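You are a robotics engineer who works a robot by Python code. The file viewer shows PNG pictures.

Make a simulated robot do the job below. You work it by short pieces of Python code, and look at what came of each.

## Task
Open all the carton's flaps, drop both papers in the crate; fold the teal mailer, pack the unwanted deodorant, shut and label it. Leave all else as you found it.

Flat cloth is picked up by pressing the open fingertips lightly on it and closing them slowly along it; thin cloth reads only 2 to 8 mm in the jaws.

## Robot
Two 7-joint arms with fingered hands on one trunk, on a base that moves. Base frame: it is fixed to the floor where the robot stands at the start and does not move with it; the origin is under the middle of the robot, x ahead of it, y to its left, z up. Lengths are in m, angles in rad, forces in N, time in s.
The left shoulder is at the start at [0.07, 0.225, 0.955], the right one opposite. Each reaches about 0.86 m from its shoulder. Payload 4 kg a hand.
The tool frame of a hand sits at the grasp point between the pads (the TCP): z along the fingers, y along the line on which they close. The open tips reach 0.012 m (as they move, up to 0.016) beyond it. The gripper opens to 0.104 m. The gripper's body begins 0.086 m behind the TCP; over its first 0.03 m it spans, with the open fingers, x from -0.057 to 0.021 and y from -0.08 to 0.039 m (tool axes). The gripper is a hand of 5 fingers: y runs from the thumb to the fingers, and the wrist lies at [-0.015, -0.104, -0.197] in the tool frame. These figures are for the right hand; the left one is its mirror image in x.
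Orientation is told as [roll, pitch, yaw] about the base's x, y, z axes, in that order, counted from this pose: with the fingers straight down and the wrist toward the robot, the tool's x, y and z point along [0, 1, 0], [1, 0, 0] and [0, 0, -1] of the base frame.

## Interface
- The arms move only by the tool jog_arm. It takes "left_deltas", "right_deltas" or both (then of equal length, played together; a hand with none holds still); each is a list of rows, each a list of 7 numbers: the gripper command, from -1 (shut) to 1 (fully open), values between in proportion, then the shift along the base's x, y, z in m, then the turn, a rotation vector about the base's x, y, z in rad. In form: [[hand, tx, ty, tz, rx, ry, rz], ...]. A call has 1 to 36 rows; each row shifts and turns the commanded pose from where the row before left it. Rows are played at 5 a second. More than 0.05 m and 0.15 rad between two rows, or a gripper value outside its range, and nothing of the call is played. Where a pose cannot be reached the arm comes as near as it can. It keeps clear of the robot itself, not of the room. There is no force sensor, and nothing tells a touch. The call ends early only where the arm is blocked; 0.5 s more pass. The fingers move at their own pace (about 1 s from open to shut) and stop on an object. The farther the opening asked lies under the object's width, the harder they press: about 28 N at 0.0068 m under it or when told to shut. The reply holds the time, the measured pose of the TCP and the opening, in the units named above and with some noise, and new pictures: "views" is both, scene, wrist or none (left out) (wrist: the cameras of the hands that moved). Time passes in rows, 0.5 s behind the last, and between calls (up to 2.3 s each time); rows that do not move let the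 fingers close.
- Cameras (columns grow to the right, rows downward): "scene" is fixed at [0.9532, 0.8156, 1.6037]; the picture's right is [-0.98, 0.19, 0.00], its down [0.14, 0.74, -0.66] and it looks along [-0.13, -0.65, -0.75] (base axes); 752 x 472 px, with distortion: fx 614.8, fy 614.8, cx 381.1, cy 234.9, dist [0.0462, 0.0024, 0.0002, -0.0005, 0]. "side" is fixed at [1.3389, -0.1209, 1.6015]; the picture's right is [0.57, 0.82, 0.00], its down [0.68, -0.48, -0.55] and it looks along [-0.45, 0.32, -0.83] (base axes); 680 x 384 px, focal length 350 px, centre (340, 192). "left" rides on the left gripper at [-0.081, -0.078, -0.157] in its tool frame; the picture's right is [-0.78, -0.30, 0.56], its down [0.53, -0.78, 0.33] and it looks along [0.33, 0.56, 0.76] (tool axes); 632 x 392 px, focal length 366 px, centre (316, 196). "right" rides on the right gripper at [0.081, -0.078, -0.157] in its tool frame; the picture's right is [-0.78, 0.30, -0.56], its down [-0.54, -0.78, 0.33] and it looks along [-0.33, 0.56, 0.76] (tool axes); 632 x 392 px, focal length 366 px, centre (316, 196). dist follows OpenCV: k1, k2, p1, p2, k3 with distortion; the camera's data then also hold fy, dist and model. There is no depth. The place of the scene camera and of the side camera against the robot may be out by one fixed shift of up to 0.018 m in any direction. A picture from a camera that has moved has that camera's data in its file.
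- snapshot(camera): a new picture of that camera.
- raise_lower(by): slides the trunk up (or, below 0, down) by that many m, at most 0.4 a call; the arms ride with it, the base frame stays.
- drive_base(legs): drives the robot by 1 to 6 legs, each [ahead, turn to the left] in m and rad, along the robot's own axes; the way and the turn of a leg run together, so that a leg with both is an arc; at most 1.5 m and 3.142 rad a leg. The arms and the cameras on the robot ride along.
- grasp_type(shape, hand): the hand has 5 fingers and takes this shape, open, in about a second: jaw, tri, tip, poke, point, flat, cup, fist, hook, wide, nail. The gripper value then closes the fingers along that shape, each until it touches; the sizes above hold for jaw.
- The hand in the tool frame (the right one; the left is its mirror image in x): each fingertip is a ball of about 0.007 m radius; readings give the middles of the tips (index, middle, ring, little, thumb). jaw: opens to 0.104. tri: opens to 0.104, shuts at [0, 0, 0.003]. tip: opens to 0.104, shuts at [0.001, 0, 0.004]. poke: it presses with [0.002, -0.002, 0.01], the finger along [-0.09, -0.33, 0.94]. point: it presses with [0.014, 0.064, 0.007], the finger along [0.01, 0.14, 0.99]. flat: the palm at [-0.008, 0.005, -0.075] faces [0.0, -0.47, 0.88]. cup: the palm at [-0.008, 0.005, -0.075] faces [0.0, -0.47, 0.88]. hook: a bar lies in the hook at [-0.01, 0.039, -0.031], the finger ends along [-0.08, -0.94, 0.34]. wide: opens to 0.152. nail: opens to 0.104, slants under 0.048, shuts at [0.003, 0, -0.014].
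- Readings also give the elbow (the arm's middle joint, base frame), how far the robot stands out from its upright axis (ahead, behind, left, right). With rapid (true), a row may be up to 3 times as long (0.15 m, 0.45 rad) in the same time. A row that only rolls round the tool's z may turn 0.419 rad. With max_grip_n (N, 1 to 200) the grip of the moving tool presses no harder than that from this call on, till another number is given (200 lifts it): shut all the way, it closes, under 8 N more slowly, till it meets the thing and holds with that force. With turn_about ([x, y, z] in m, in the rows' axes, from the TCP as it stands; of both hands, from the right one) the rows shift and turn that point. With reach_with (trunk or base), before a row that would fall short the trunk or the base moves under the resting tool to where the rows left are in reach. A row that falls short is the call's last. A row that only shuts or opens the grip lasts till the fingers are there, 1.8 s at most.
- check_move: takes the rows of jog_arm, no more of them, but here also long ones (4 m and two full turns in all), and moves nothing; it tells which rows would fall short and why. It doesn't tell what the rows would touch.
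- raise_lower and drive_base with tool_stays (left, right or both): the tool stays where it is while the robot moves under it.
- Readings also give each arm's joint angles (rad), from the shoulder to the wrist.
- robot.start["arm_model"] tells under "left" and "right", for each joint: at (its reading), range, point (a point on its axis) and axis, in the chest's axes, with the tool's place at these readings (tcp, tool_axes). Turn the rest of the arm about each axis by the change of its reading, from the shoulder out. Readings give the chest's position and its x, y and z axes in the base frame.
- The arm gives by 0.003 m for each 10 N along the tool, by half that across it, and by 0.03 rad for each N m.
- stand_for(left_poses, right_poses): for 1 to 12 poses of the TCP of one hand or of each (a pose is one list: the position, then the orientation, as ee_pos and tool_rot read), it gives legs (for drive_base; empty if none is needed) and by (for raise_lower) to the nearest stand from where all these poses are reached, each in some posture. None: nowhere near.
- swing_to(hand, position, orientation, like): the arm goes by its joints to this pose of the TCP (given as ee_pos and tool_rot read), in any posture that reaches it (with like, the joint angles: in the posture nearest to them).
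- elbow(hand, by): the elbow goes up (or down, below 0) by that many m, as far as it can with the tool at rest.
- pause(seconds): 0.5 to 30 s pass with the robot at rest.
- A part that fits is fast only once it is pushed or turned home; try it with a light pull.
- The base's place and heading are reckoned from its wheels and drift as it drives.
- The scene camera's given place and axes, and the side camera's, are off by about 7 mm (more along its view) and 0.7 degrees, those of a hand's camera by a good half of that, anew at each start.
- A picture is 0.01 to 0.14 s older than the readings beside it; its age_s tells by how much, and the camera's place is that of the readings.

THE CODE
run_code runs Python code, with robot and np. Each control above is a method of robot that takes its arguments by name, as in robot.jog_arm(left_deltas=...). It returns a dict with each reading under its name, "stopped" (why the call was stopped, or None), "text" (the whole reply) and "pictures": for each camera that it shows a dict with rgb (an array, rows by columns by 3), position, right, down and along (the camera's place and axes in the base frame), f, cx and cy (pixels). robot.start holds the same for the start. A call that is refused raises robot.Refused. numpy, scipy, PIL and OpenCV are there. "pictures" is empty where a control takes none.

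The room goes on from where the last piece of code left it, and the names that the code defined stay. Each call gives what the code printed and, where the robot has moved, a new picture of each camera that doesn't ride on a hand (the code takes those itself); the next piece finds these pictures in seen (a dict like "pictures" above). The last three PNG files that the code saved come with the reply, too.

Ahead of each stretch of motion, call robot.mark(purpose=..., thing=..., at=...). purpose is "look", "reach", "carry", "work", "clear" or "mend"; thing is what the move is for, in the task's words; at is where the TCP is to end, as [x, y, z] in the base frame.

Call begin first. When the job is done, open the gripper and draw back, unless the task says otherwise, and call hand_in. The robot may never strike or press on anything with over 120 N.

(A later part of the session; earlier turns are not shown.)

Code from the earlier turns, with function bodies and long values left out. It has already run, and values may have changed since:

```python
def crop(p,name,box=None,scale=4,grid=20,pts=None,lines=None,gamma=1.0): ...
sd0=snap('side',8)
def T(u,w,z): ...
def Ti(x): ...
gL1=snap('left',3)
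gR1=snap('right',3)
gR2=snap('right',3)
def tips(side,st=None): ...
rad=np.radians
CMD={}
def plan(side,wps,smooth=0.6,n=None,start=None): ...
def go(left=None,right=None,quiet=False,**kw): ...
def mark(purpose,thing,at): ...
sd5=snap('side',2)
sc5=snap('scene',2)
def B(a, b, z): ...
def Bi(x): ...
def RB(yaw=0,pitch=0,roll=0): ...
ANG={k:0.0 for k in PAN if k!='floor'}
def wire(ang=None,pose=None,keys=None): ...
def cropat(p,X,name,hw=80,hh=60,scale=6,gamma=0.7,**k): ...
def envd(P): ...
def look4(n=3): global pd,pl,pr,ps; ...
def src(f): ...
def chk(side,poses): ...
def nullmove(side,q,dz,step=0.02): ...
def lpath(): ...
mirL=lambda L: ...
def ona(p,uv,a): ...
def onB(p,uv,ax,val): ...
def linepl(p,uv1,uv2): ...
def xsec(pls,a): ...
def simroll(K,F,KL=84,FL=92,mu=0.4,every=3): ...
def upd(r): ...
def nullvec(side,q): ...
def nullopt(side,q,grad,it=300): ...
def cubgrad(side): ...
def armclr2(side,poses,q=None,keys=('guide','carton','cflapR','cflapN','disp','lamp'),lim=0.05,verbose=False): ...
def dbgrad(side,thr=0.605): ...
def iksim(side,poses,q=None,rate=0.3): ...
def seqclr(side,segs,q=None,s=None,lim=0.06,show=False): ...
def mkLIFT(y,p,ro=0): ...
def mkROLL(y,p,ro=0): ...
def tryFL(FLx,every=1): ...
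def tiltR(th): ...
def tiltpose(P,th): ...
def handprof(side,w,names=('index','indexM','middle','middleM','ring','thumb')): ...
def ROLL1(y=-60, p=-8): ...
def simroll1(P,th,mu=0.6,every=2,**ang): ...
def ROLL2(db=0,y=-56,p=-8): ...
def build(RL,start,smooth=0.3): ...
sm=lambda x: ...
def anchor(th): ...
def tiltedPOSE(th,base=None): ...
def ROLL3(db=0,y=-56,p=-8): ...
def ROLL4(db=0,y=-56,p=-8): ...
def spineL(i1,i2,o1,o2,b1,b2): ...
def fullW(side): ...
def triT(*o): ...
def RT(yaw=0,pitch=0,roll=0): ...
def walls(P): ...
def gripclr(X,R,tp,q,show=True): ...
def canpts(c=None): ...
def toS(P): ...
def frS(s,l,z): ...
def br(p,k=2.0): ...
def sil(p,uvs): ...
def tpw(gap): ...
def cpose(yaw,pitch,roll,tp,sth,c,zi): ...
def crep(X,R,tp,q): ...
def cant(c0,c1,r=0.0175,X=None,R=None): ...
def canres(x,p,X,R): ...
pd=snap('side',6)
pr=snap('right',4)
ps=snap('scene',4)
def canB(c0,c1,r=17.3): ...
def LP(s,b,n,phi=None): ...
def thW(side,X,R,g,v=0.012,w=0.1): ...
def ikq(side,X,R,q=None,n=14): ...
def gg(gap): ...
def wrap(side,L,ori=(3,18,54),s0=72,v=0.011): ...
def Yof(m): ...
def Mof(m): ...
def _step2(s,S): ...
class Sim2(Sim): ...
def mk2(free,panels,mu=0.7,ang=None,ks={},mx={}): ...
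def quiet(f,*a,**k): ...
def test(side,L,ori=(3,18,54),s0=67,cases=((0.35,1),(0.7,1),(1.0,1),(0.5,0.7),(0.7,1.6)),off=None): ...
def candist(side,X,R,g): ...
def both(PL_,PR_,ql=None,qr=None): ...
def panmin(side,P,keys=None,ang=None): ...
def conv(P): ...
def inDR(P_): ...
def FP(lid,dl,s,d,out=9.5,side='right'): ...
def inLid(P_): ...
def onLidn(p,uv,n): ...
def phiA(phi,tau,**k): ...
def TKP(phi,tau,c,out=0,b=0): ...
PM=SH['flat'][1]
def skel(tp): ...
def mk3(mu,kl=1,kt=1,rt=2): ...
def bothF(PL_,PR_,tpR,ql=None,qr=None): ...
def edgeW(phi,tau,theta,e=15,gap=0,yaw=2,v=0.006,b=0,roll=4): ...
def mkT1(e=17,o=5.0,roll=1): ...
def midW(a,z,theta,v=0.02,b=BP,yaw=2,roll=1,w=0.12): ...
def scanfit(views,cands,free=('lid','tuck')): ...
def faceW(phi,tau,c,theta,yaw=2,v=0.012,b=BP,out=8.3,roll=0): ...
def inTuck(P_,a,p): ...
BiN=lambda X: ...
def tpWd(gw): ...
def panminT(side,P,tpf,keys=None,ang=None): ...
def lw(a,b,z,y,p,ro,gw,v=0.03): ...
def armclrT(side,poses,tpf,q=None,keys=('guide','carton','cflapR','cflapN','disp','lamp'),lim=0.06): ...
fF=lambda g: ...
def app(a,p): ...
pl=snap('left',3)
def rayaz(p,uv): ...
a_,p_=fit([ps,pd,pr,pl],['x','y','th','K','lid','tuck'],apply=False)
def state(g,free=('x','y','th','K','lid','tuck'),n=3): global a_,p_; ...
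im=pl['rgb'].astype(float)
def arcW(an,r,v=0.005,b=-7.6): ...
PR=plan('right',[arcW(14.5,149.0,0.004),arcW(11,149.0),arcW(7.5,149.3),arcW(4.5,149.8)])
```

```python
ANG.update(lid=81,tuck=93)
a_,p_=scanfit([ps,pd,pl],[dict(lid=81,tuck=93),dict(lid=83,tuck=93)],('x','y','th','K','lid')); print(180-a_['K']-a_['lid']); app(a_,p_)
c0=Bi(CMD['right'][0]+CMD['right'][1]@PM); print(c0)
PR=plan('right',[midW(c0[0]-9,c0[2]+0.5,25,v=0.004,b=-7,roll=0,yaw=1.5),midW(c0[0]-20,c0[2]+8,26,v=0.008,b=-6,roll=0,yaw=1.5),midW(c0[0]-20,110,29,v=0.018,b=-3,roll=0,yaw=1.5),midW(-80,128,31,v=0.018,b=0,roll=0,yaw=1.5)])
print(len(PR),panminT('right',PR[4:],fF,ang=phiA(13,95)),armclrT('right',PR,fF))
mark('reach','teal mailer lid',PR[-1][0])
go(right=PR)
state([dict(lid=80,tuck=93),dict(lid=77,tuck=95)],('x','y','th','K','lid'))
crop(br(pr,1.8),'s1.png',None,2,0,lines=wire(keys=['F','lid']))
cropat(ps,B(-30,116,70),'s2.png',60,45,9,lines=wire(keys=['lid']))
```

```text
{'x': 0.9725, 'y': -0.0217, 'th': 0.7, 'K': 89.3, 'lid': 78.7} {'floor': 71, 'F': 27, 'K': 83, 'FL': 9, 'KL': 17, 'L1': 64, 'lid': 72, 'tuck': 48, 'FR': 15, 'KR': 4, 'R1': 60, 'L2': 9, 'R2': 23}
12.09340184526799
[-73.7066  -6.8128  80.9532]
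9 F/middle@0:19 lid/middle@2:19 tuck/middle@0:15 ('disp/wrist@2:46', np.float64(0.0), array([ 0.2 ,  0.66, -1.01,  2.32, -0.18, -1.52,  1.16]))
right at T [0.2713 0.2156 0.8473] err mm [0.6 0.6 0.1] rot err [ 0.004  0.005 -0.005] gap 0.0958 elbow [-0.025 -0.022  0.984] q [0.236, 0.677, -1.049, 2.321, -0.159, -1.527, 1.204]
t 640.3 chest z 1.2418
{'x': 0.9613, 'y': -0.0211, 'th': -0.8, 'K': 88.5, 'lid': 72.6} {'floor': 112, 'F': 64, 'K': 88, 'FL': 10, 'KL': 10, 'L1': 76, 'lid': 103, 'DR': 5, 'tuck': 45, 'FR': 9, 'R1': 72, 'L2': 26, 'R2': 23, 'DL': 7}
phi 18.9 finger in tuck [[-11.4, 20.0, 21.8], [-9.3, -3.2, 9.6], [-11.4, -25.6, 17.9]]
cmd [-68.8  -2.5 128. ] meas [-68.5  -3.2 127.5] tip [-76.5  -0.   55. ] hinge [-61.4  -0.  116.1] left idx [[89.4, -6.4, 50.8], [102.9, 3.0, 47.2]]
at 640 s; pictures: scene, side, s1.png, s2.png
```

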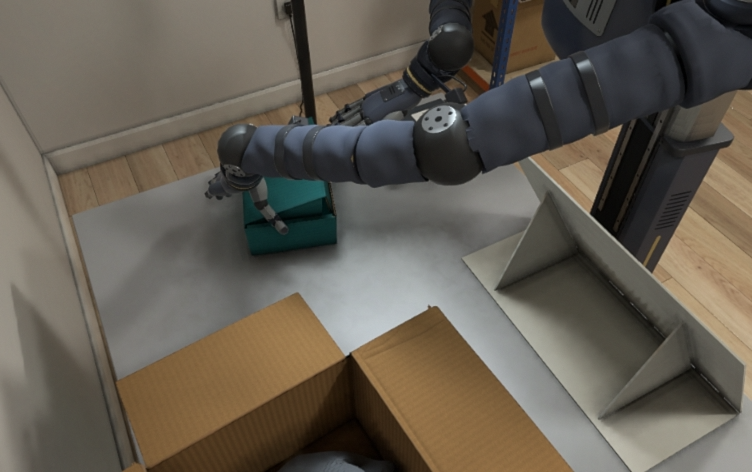

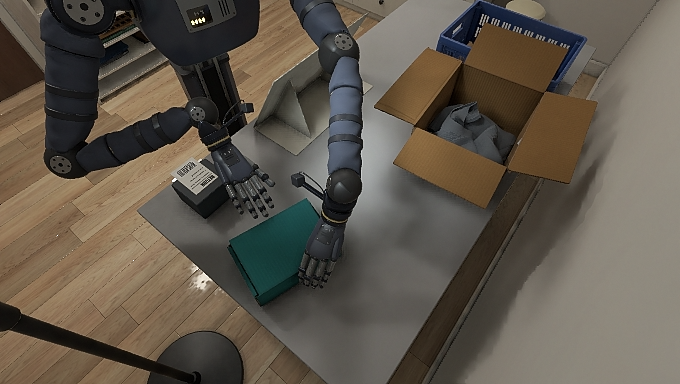

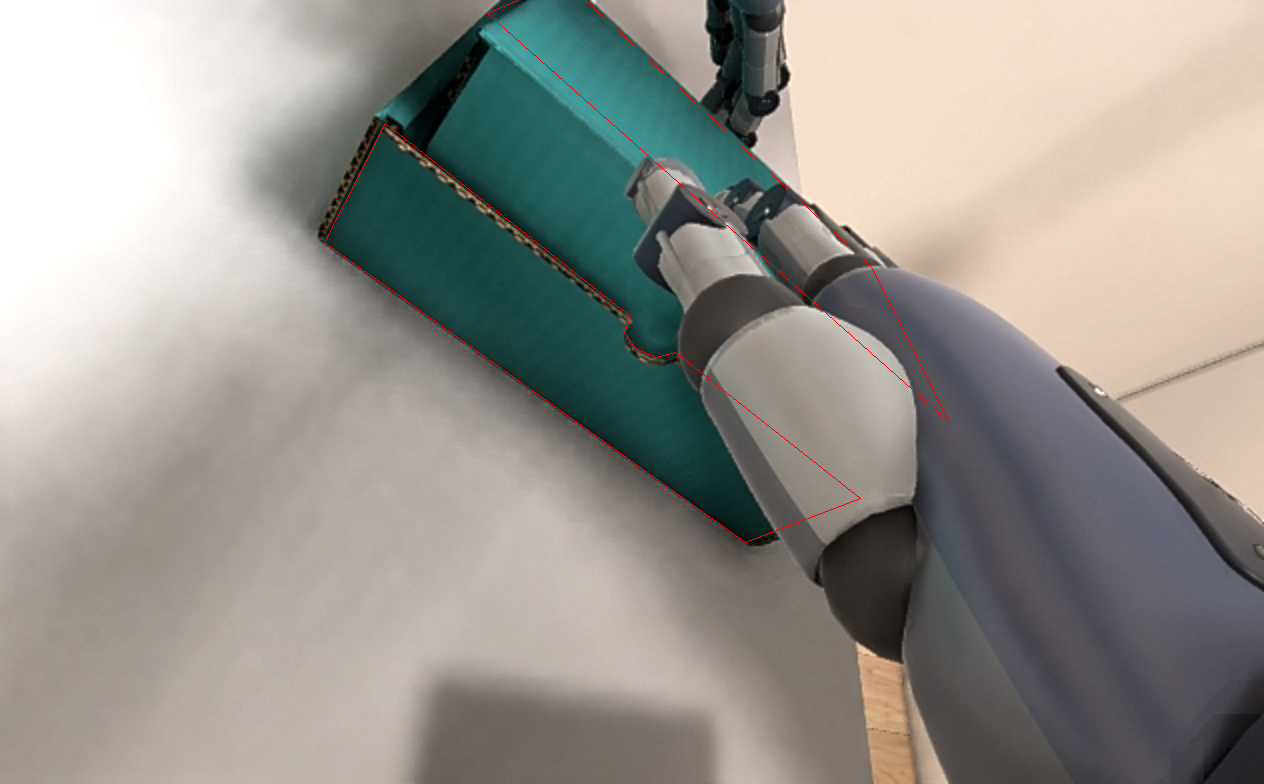

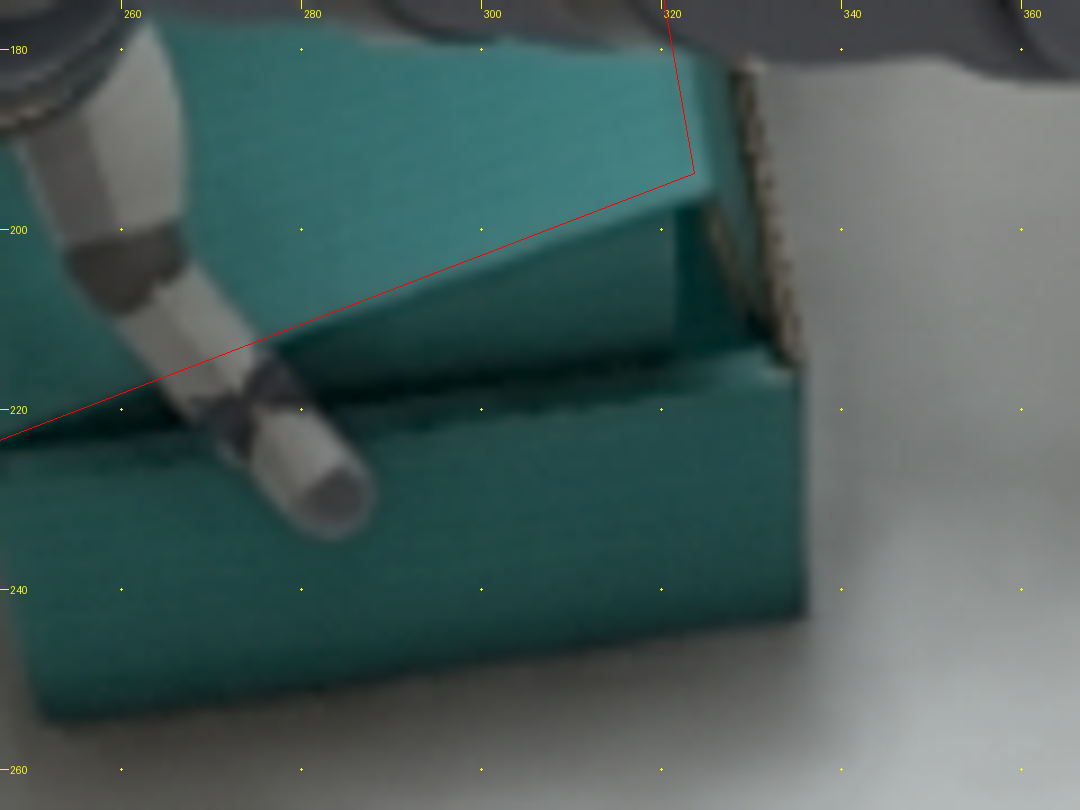

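```python
ANG.update(lid=75)
PR=plan('right',[midW(-53,122,31,v=0.012,b=0,roll=0,yaw=2),midW(-55,100,31,v=0.01,b=0,roll=0,yaw=2),midW(-57,82,31,v=0.008,b=0,roll=0,yaw=2),midW(-57,72.5,31,v=0.004,b=0,roll=0,yaw=2)])
print(len(PR),panminT('right',PR[-1:],fF,ang=phiA(-1,90)),armclrT('right',PR,fF))
mark('work','teal mailer lid',PR[-1][0])
go(right=PR)
state([dict(lid=90,tuck=90),dict(lid=87,tuck=90)],('x','y','th','K','lid'))
print(BiN(tips('right')))
crop(br(pr,1.8),'s1.png',None,2,0,lines=wire(keys=['F','lid']))
cropat(ps,B(0,116,70),'s2.png',60,45,9)
crop(br(pl,1.6),'s3.png',None,2,0)
```

```text
11 F/ring@0:3 lid/middle@0:-3 tuck/ring@0:3 ('', np.float64(0.0002), array([ 0.17,  0.63, -1.04,  2.14, -0.25, -1.37,  1.23]))
right at T [0.2826 0.2146 0.7934] err mm [-0.3 -1.1  1.7] rot err [0.004 0.002 0.003] gap 0.0958 elbow [-0.028 -0.012  0.974] q [0.208, 0.653, -1.08, 2.147, -0.227, -1.375, 1.262]
t 642.6 chest z 1.2411
{'x': 0.9607, 'y': -0.0216, 'th': -0.8, 'K': 88.0, 'lid': 90.8} {'floor': 98, 'F': 79, 'K': 99, 'FL': 9, 'KL': 11, 'L1': 53, 'lid': 75, 'FR': 12, 'KR': 5, 'R1': 77, 'L2': 5, 'R2': 31, 'tuck': 17}
phi 1.2 finger in tuck [[-6.6, 21.4, -0.2], [-1.9, -1.1, -11.6], [-5.8, -23.5, -3.8]]
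cmd [-56.4   0.5  72.5] meas [-57.   -1.1  73.9] tip [-70.    0.    9.2] hinge [-68.6  -0.   72.2] left idx [[89.9, -5.7, 50.9], [103.4, 3.7, 47.3]]
[[ -68.3   21.4   78.8]
 [ -57.    -1.1   73.9]
 [ -64.7  -23.5   77.9]
 [ -87.5  -45.8   86.7]
 [-111.8   50.1   95.9]]
at 643 s; pictures: scene, side, s1.png, s2.png, s3.png
```

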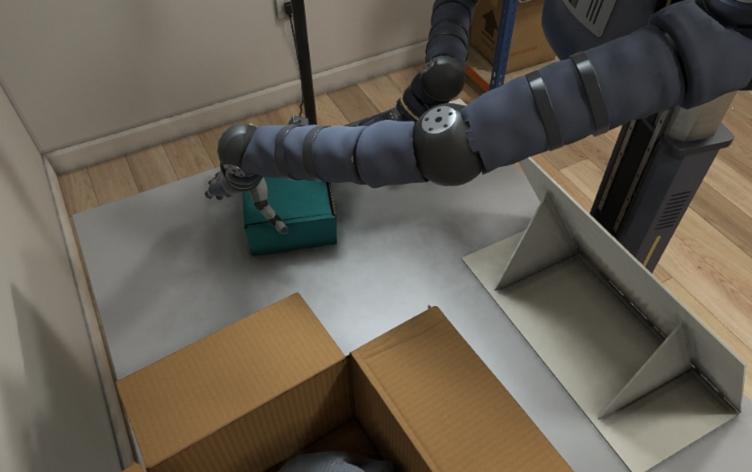

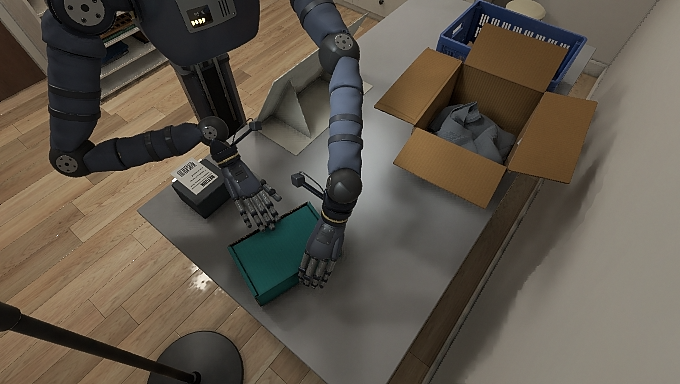

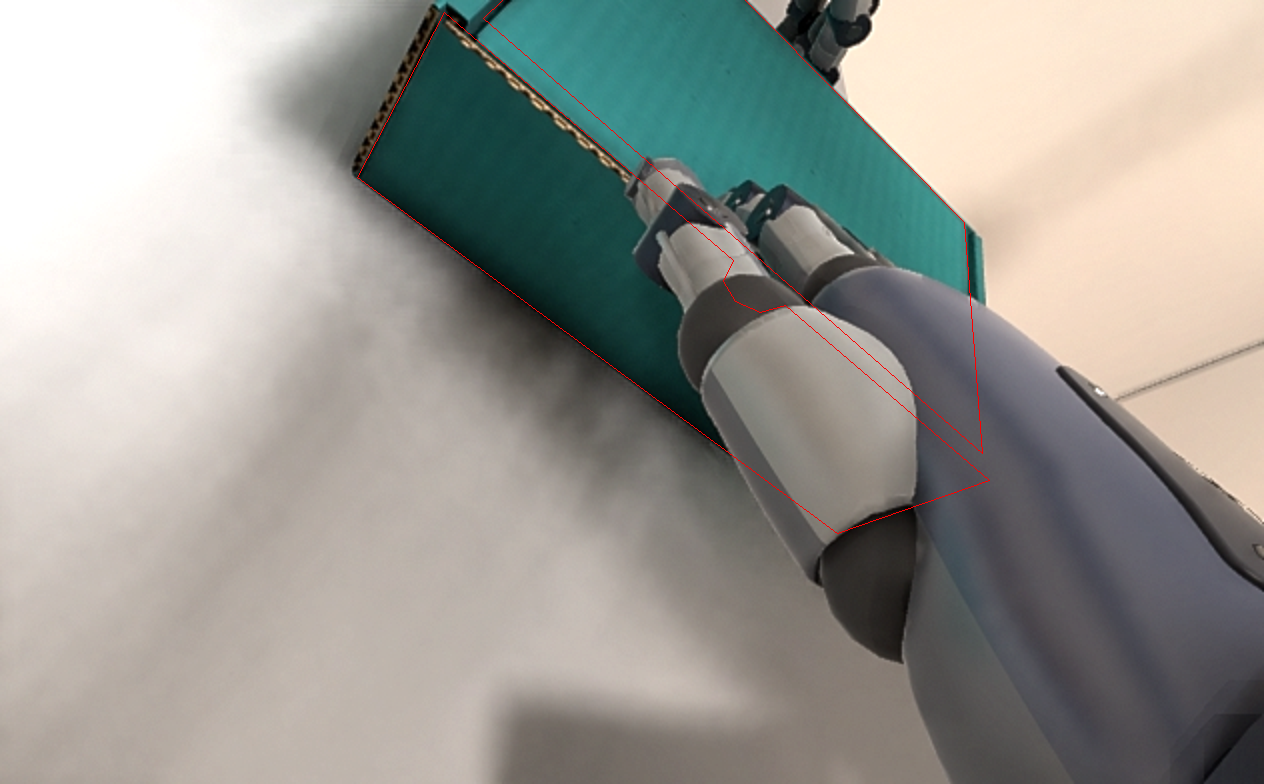

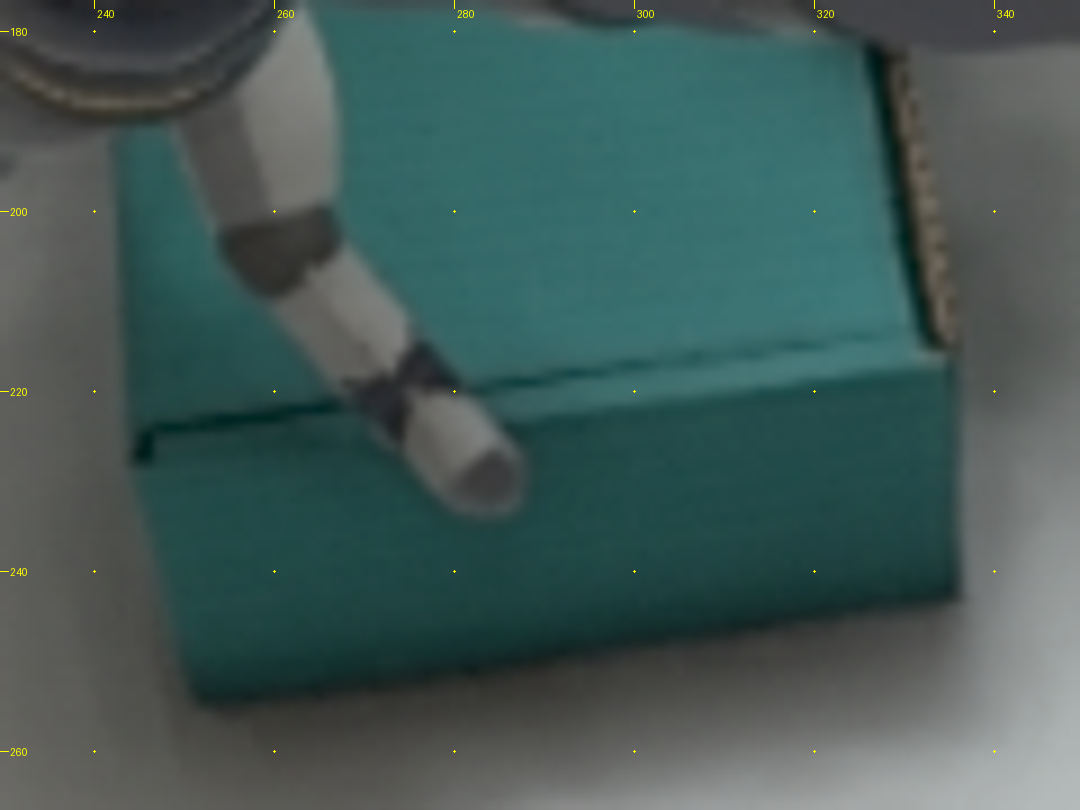

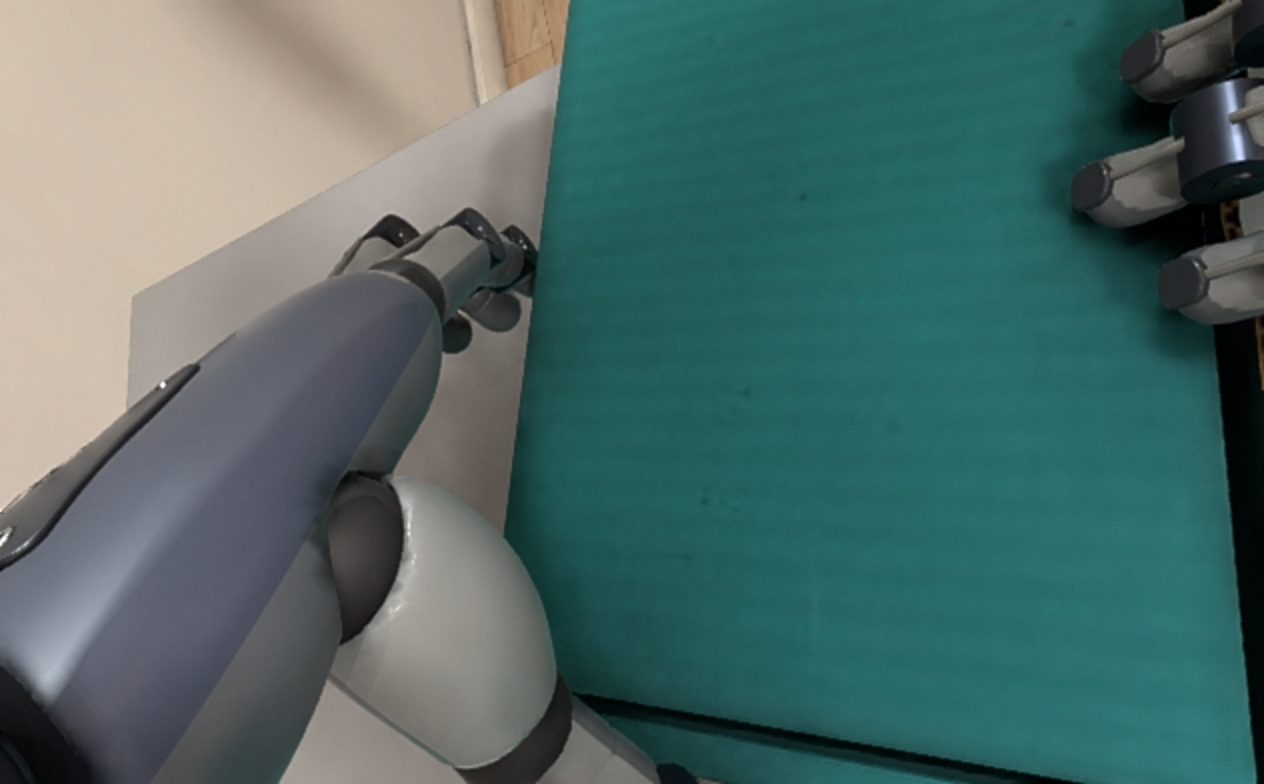

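```python
import os,glob
print(sorted(glob.glob('*.png'))[:100])
L=[(k,v['rgb'].shape,Ti(v['position']).round(2),np.round(v['along'],2)) for k,v in list(globals().items()) if isinstance(v,dict) and 'rgb' in v and 'position' in v]
for x in L: print(x)
```

```text
['a.png', 'a0.png', 'a1.png', 'a2.png', 'a3.png', 'b.png', 'c.png', 'left.png', 'right.png', 's1.png', 's2.png', 's3.png', 'side.png']
('sc0', (472, 752, 3), array([0.66, 0.95, 1.58]), array([-0.13, -0.64, -0.75]))
('sd0', (384, 680, 3), array([ 0.76, -0.04,  1.6 ]), array([-0.45,  0.32, -0.83]))
('gL1', (392, 632, 3), array([-0.08,  0.47,  1.41]), array([ 0.55,  0.33, -0.76]))
('gR1', (392, 632, 3), array([-0.05,  0.17,  1.41]), array([ 0.56, -0.33, -0.76]))
('gL2', (392, 632, 3), array([-0.27,  0.8 ,  1.41]), array([ 0.03,  0.65, -0.76]))
('gR2', (392, 632, 3), array([-0.  ,  0.65,  1.41]), array([ 0.59,  0.27, -0.76]))
('gL3', (392, 632, 3), array([0.33, 0.46, 1.41]), array([ 0.53,  0.37, -0.76]))
('gR3', (392, 632, 3), array([0.38, 0.16, 1.41]), array([ 0.58, -0.3 , -0.76]))
('sc3', (472, 752, 3), array([0.66, 0.95, 1.58]), array([-0.13, -0.64, -0.75]))
('sd3', (384, 680, 3), array([ 0.76, -0.04,  1.6 ]), array([-0.45,  0.32, -0.83]))
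('pl', (392, 632, 3), array([0.42, 0.24, 0.98]), array([ 0.43, -0.23, -0.87]))
('sd', (384, 680, 3), array([ 0.77, -0.04,  1.6 ]), array([-0.45,  0.32, -0.83]))
('sc', (472, 752, 3), array([0.66, 0.95, 1.59]), array([-0.13, -0.64, -0.76]))
('ps', (472, 752, 3), array([0.66, 0.95, 1.59]), array([-0.13, -0.64, -0.76]))
('pl2', (392, 632, 3), array([0.64, 0.69, 1.05]), array([ 0.54,  0.51, -0.68]))
('sd2', (384, 680, 3), array([ 0.77, -0.04,  1.6 ]), array([-0.45,  0.32, -0.83]))
('sc2', (472, 752, 3), array([0.66, 0.95, 1.59]), array([-0.13, -0.64, -0.76]))
('sd4', (384, 680, 3), array([ 0.77, -0.04,  1.6 ]), array([-0.45,  0.32, -0.83]))
('sc4', (472, 752, 3), array([0.66, 0.95, 1.59]), array([-0.13, -0.64, -0.76]))
('sd5', (384, 680, 3), array([ 0.77, -0.04,  1.6 ]), array([-0.45,  0.32, -0.83]))
('sc5', (472, 752, 3), array([0.66, 0.95, 1.59]), array([-0.13, -0.64, -0.76]))
('plA', (392, 632, 3), array([0.58, 0.84, 1.11]), array([-0.05,  0.53, -0.85]))
('sdA', (384, 680, 3), array([ 0.77, -0.04,  1.6 ]), array([-0.45,  0.32, -0.83]))
('plB', (392, 632, 3), array([0.49, 0.75, 1.18]), array([ 0.4 ,  0.58, -0.71]))
('plC', (392, 632, 3), array([0.49, 0.75, 1.18]), array([ 0.4 ,  0.58, -0.71]))
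('sd6', (384, 680, 3), array([ 0.77, -0.04,  1.6 ]), array([-0.45,  0.32, -0.83]))
('sd7', (384, 680, 3), array([ 0.77, -0.04,  1.6 ]), array([-0.45,  0.32, -0.83]))
('plD', (392, 632, 3), array([0.5 , 0.75, 1.16]), array([ 0.42,  0.53, -0.74]))
('sdD', (384, 680, 3), array([ 0.77, -0.04,  1.6 ]), array([-0.45,  0.32, -0.83]))
('scD', (472, 752, 3), array([0.66, 0.95, 1.59]), array([-0.13, -0.64, -0.76]))
('plE', (392, 632, 3), array([0.54, 0.7 , 1.  ]), array([ 0.42,  0.49, -0.76]))
('sdE', (384, 680, 3), array([ 0.77, -0.04,  1.6 ]), array([-0.45,  0.32, -0.83]))
('plF', (392, 632, 3), array([0.54, 0.7 , 0.98]), array([ 0.42,  0.49, -0.76]))
('pr', (392, 632, 3), array([0.22, 0.31, 0.94]), array([ 0.64, -0.32, -0.7 ]))
('plG', (392, 632, 3), array([0.45, 0.88, 1.2 ]), array([ 0.36,  0.61, -0.71]))
('pr2', (392, 632, 3), array([0.23, 0.33, 0.91]), array([ 0.6 , -0.23, -0.77]))
('pd', (384, 680, 3), array([ 0.77, -0.04,  1.6 ]), array([-0.45,  0.32, -0.83]))
('plH', (392, 632, 3), array([0.48, 0.8 , 1.19]), array([ 0.48,  0.35, -0.8 ]))
('plI', (392, 632, 3), array([0.57, 0.73, 1.08]), array([ 0.18,  0.77, -0.61]))
('pl_a', (392, 632, 3), array([0.56, 0.74, 0.94]), array([ 0.29,  0.82, -0.49]))
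at 643 s; pictures: none, as the robot has not moved
```

```python
crop(gL1,'s1.png',None,2,40)
crop(gR2,'s2.png',None,2,40)
crop(gR1,'s3.png',None,2,40)
```

```text
at 643 s; pictures: s1.png, s2.png, s3.png
```

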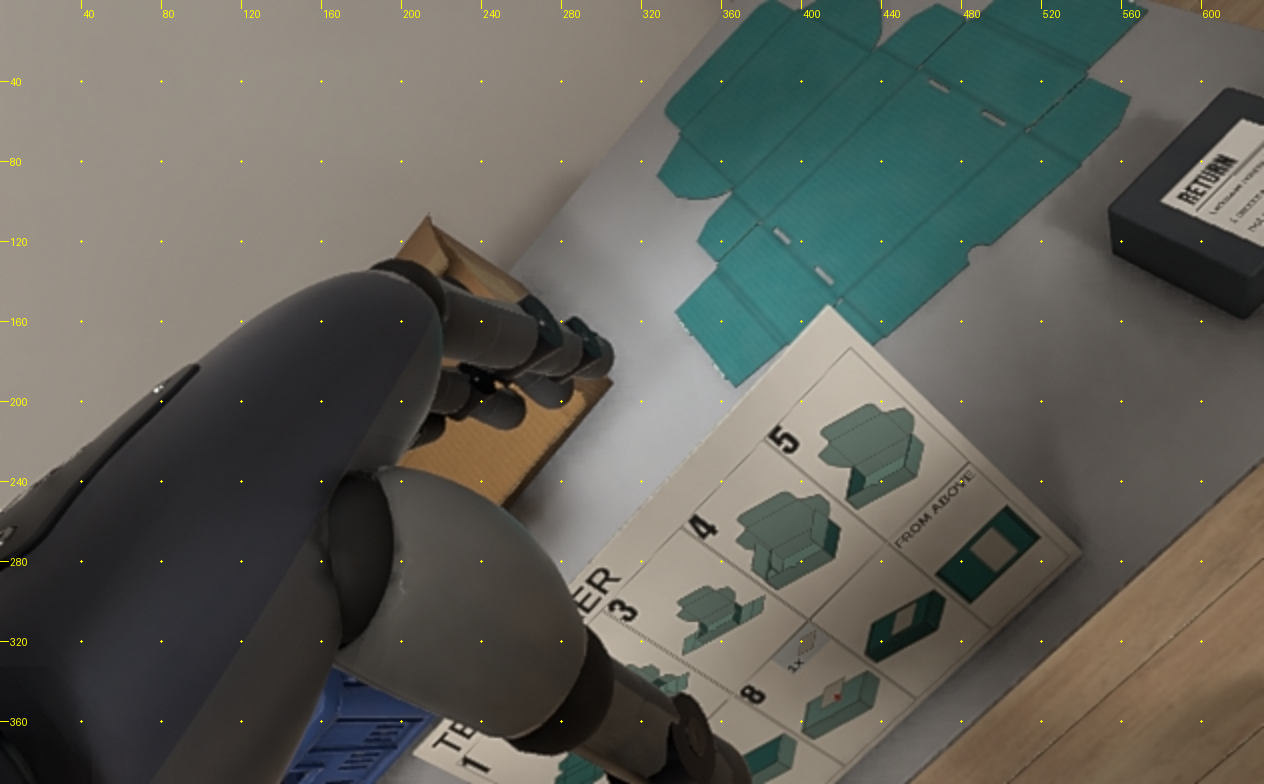

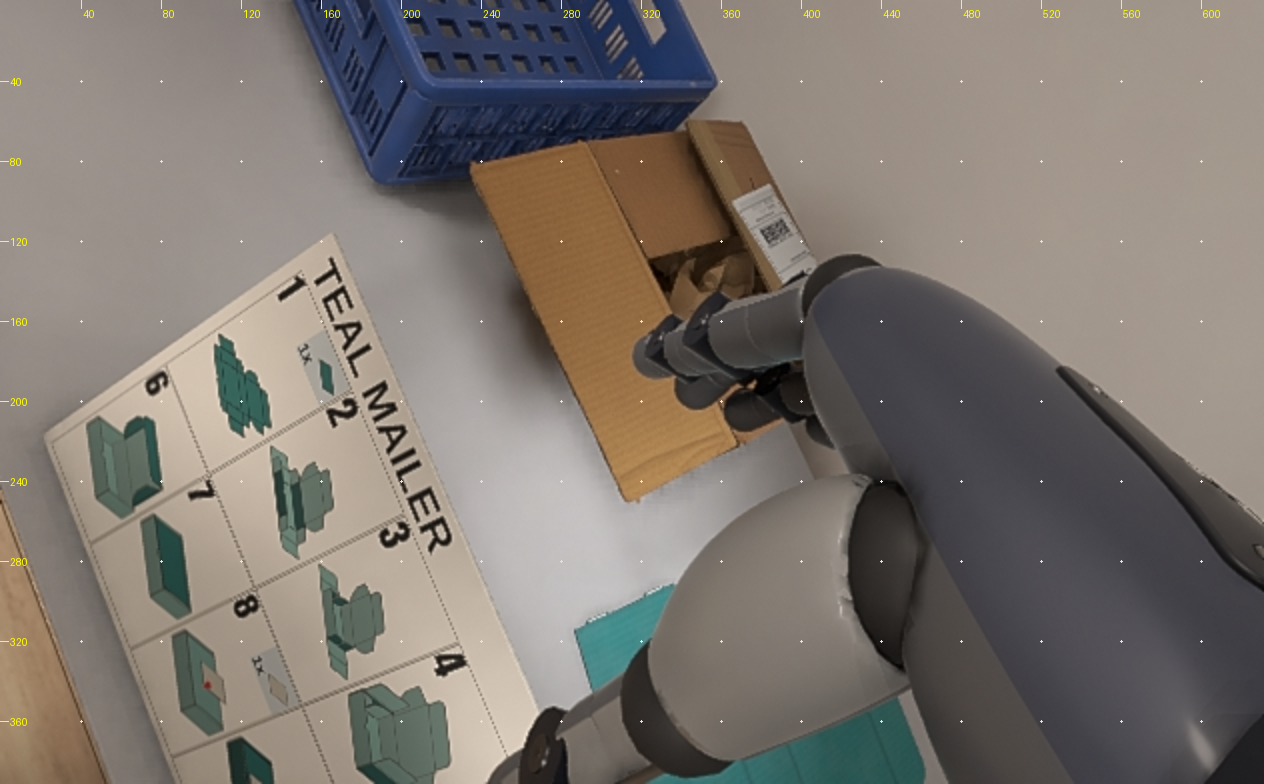

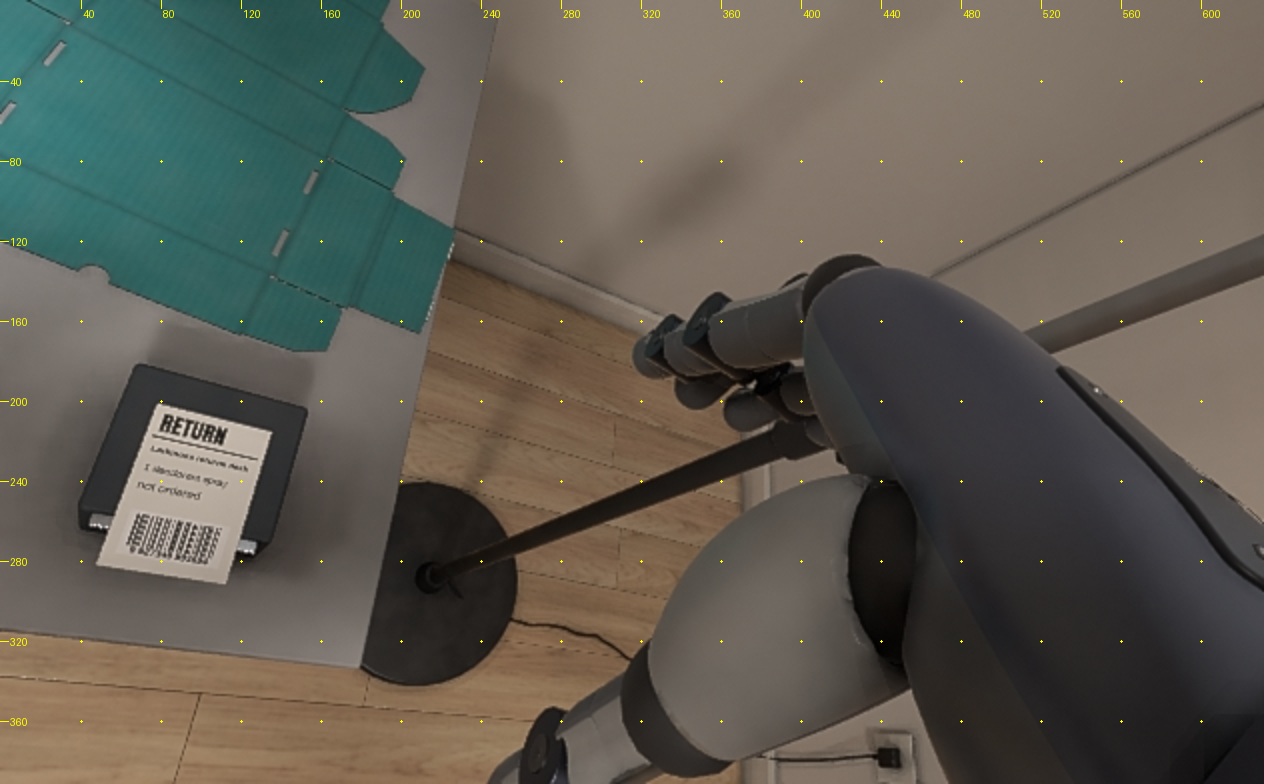

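```python
crop(gL1,'s1.png',(455,240,535,315),12,10)
cropat(sc5,T(0.1,0.16,0.82),'s2.png',55,45,10,gamma=0.8)
cropat(sd5,T(0.1,0.16,0.82),'s3.png',40,40,12,gamma=0.8)
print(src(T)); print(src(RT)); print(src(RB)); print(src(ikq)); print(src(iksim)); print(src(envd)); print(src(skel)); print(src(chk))
```

```text
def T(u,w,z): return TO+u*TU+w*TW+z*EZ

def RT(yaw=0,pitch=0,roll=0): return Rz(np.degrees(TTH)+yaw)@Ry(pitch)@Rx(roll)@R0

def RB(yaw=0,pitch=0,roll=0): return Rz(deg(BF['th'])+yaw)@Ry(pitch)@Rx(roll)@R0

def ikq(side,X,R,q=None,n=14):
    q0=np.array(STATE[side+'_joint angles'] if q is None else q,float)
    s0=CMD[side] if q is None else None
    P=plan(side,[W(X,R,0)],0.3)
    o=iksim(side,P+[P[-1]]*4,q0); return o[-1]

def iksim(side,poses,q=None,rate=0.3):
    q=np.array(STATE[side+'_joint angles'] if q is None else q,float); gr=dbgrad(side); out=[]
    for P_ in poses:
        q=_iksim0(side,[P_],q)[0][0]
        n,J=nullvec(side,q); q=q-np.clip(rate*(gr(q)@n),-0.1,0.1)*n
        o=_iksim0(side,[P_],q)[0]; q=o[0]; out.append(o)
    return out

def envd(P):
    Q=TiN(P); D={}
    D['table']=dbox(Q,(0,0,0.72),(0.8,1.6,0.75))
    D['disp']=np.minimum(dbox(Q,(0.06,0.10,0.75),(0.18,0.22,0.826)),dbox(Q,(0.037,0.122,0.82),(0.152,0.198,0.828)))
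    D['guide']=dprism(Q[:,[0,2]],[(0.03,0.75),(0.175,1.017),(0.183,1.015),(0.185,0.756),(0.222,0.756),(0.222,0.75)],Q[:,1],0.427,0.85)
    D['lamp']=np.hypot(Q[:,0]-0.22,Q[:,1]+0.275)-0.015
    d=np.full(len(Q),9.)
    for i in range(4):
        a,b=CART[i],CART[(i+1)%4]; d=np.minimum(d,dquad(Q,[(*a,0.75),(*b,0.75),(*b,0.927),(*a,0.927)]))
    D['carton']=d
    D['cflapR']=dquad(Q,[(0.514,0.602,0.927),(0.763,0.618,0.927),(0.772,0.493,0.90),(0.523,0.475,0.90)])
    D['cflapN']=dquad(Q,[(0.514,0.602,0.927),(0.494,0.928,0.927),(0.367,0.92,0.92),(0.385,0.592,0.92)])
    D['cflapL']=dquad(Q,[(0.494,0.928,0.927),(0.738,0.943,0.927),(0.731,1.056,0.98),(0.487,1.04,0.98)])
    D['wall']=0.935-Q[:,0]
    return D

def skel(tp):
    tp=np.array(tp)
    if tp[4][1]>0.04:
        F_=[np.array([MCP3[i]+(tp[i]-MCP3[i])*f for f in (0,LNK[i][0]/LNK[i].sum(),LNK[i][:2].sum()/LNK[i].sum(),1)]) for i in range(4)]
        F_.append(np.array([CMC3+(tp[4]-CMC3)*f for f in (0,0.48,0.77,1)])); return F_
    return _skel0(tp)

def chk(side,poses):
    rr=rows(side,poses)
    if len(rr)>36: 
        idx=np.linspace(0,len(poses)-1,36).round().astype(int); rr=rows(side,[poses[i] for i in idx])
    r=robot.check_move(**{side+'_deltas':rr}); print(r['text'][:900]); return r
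at 643 s; pictures: s1.png, s2.png, s3.png
```

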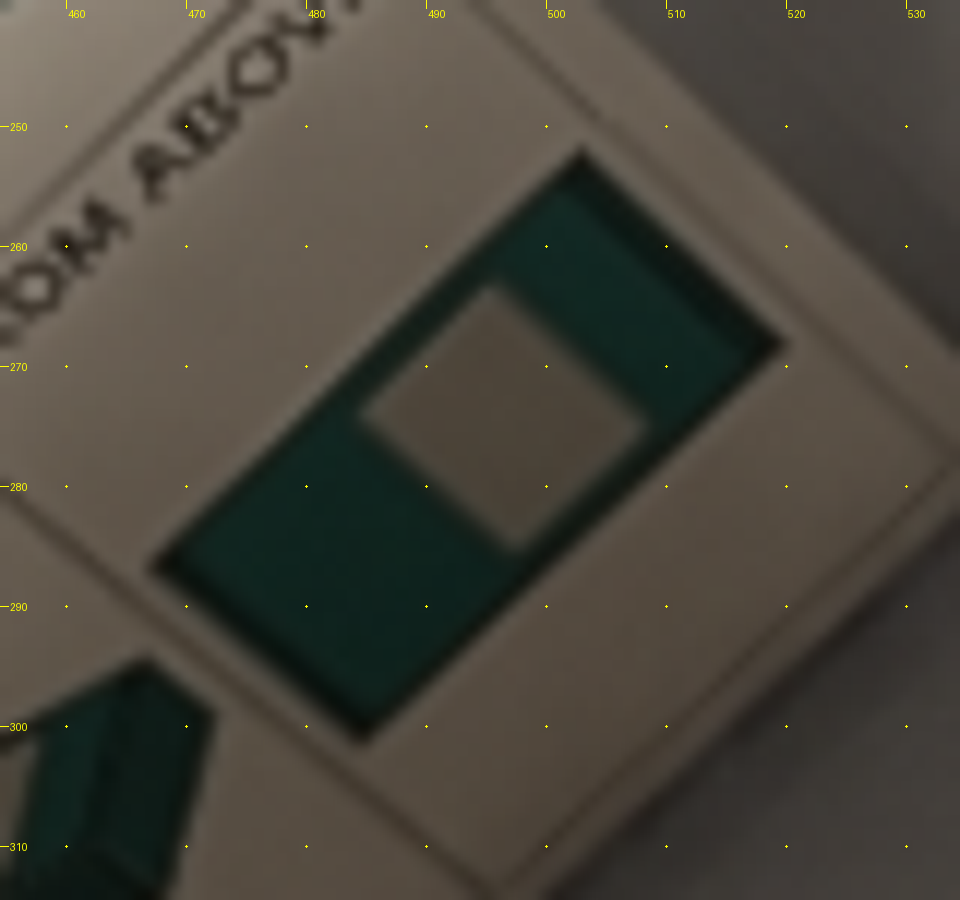

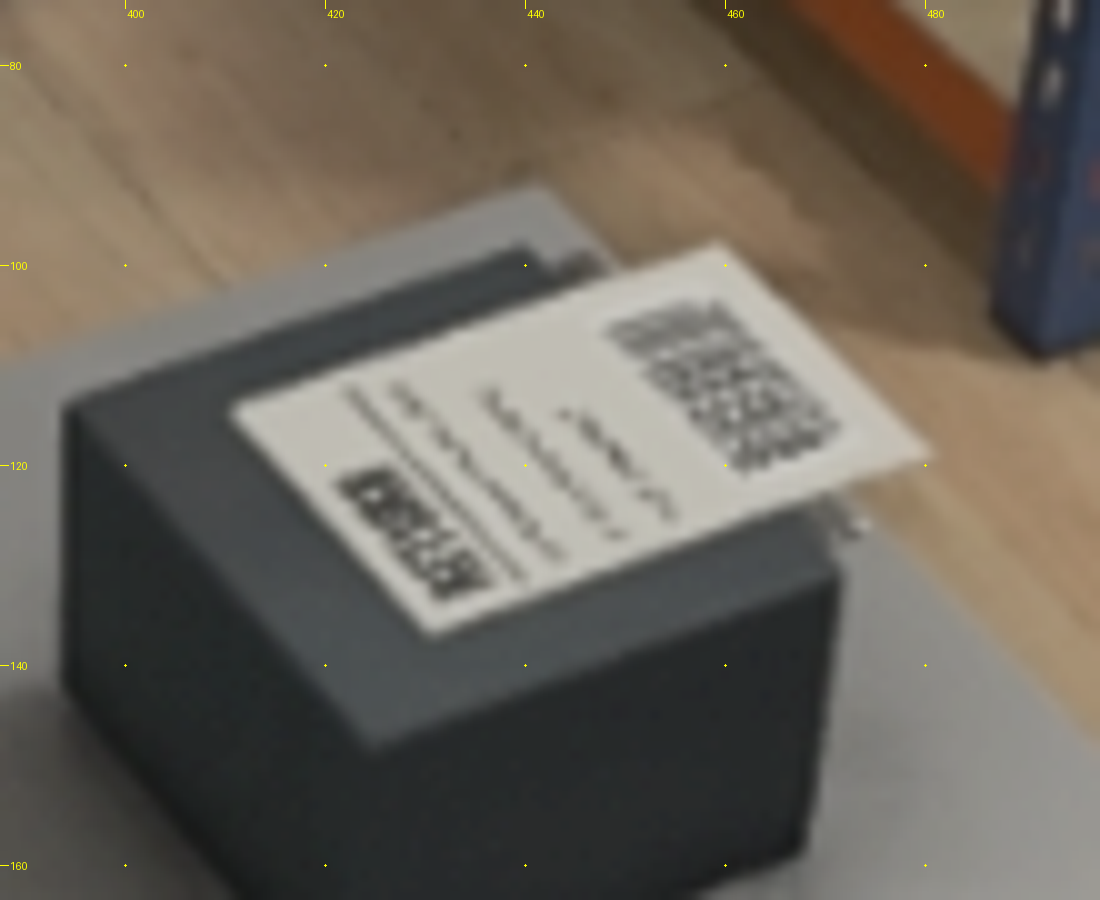

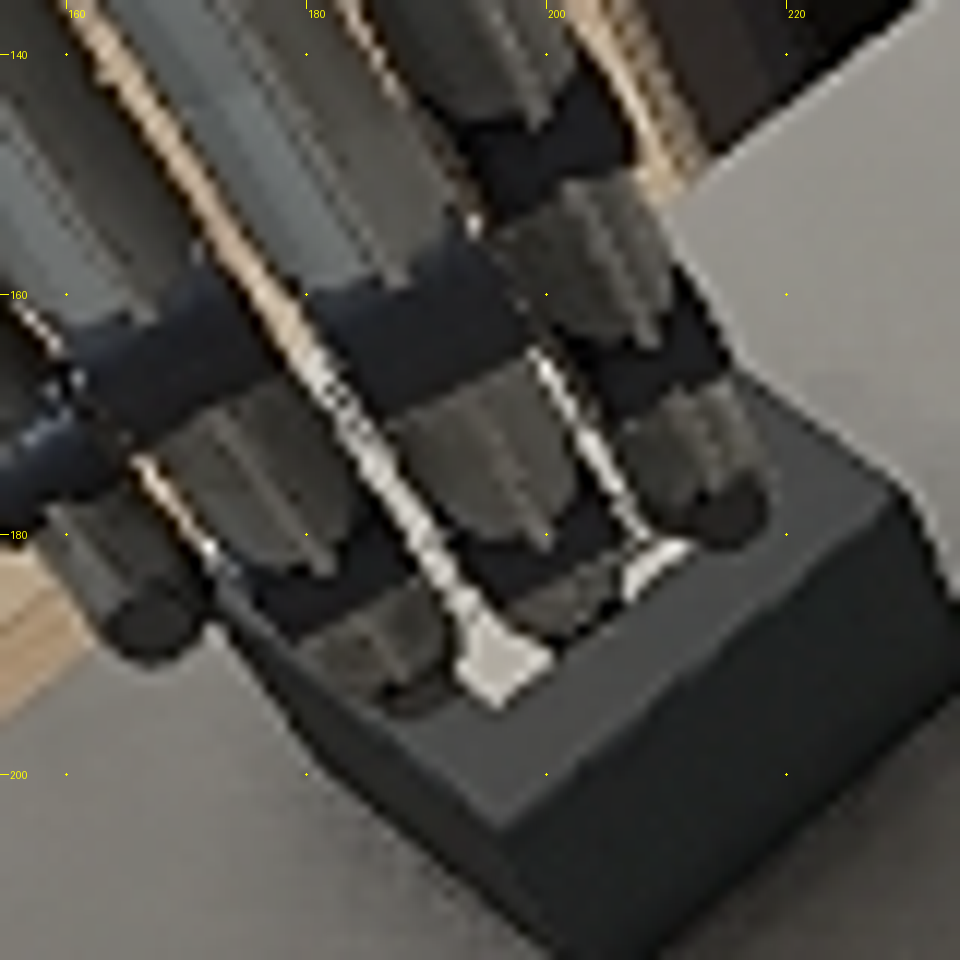

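```python
import cv2
px=lambda x,y:(455+x/12-0.5,240+y/12-0.5)
box=np.float32([px(148,565),px(583,147),px(790,343),px(362,745)])  # back-left, back-right, front-right, front-left
dst=np.float32([(75.2,117.2),(75.2,-117.2),(-75.2,-117.2),(-75.2,117.2)])
Hh=cv2.getPerspectiveTransform(box,dst)
lab=np.float32([[px(355,415),px(494,281),px(652,427),px(514,556)]])
q_=cv2.perspectiveTransform(lab,Hh)[0]; print(q_.round(1),q_.mean(0).round(1))
cropat(pd,T(0.1,0.16,0.82),'s1.png',40,40,12,gamma=0.8)
cropat(sd0,T(0.1,0.16,0.82),'s2.png',40,40,12,gamma=0.8)
crop(gR1,'s3.png',(30,170,170,300),8,20)
```

```text
[[ 56.8  18.6]
 [ 57.1 -56.4]
 [-57.1 -56.2]
 [-56.7  18.7]] [  0.  -18.8]
at 643 s; pictures: s1.png, s2.png, s3.png
```

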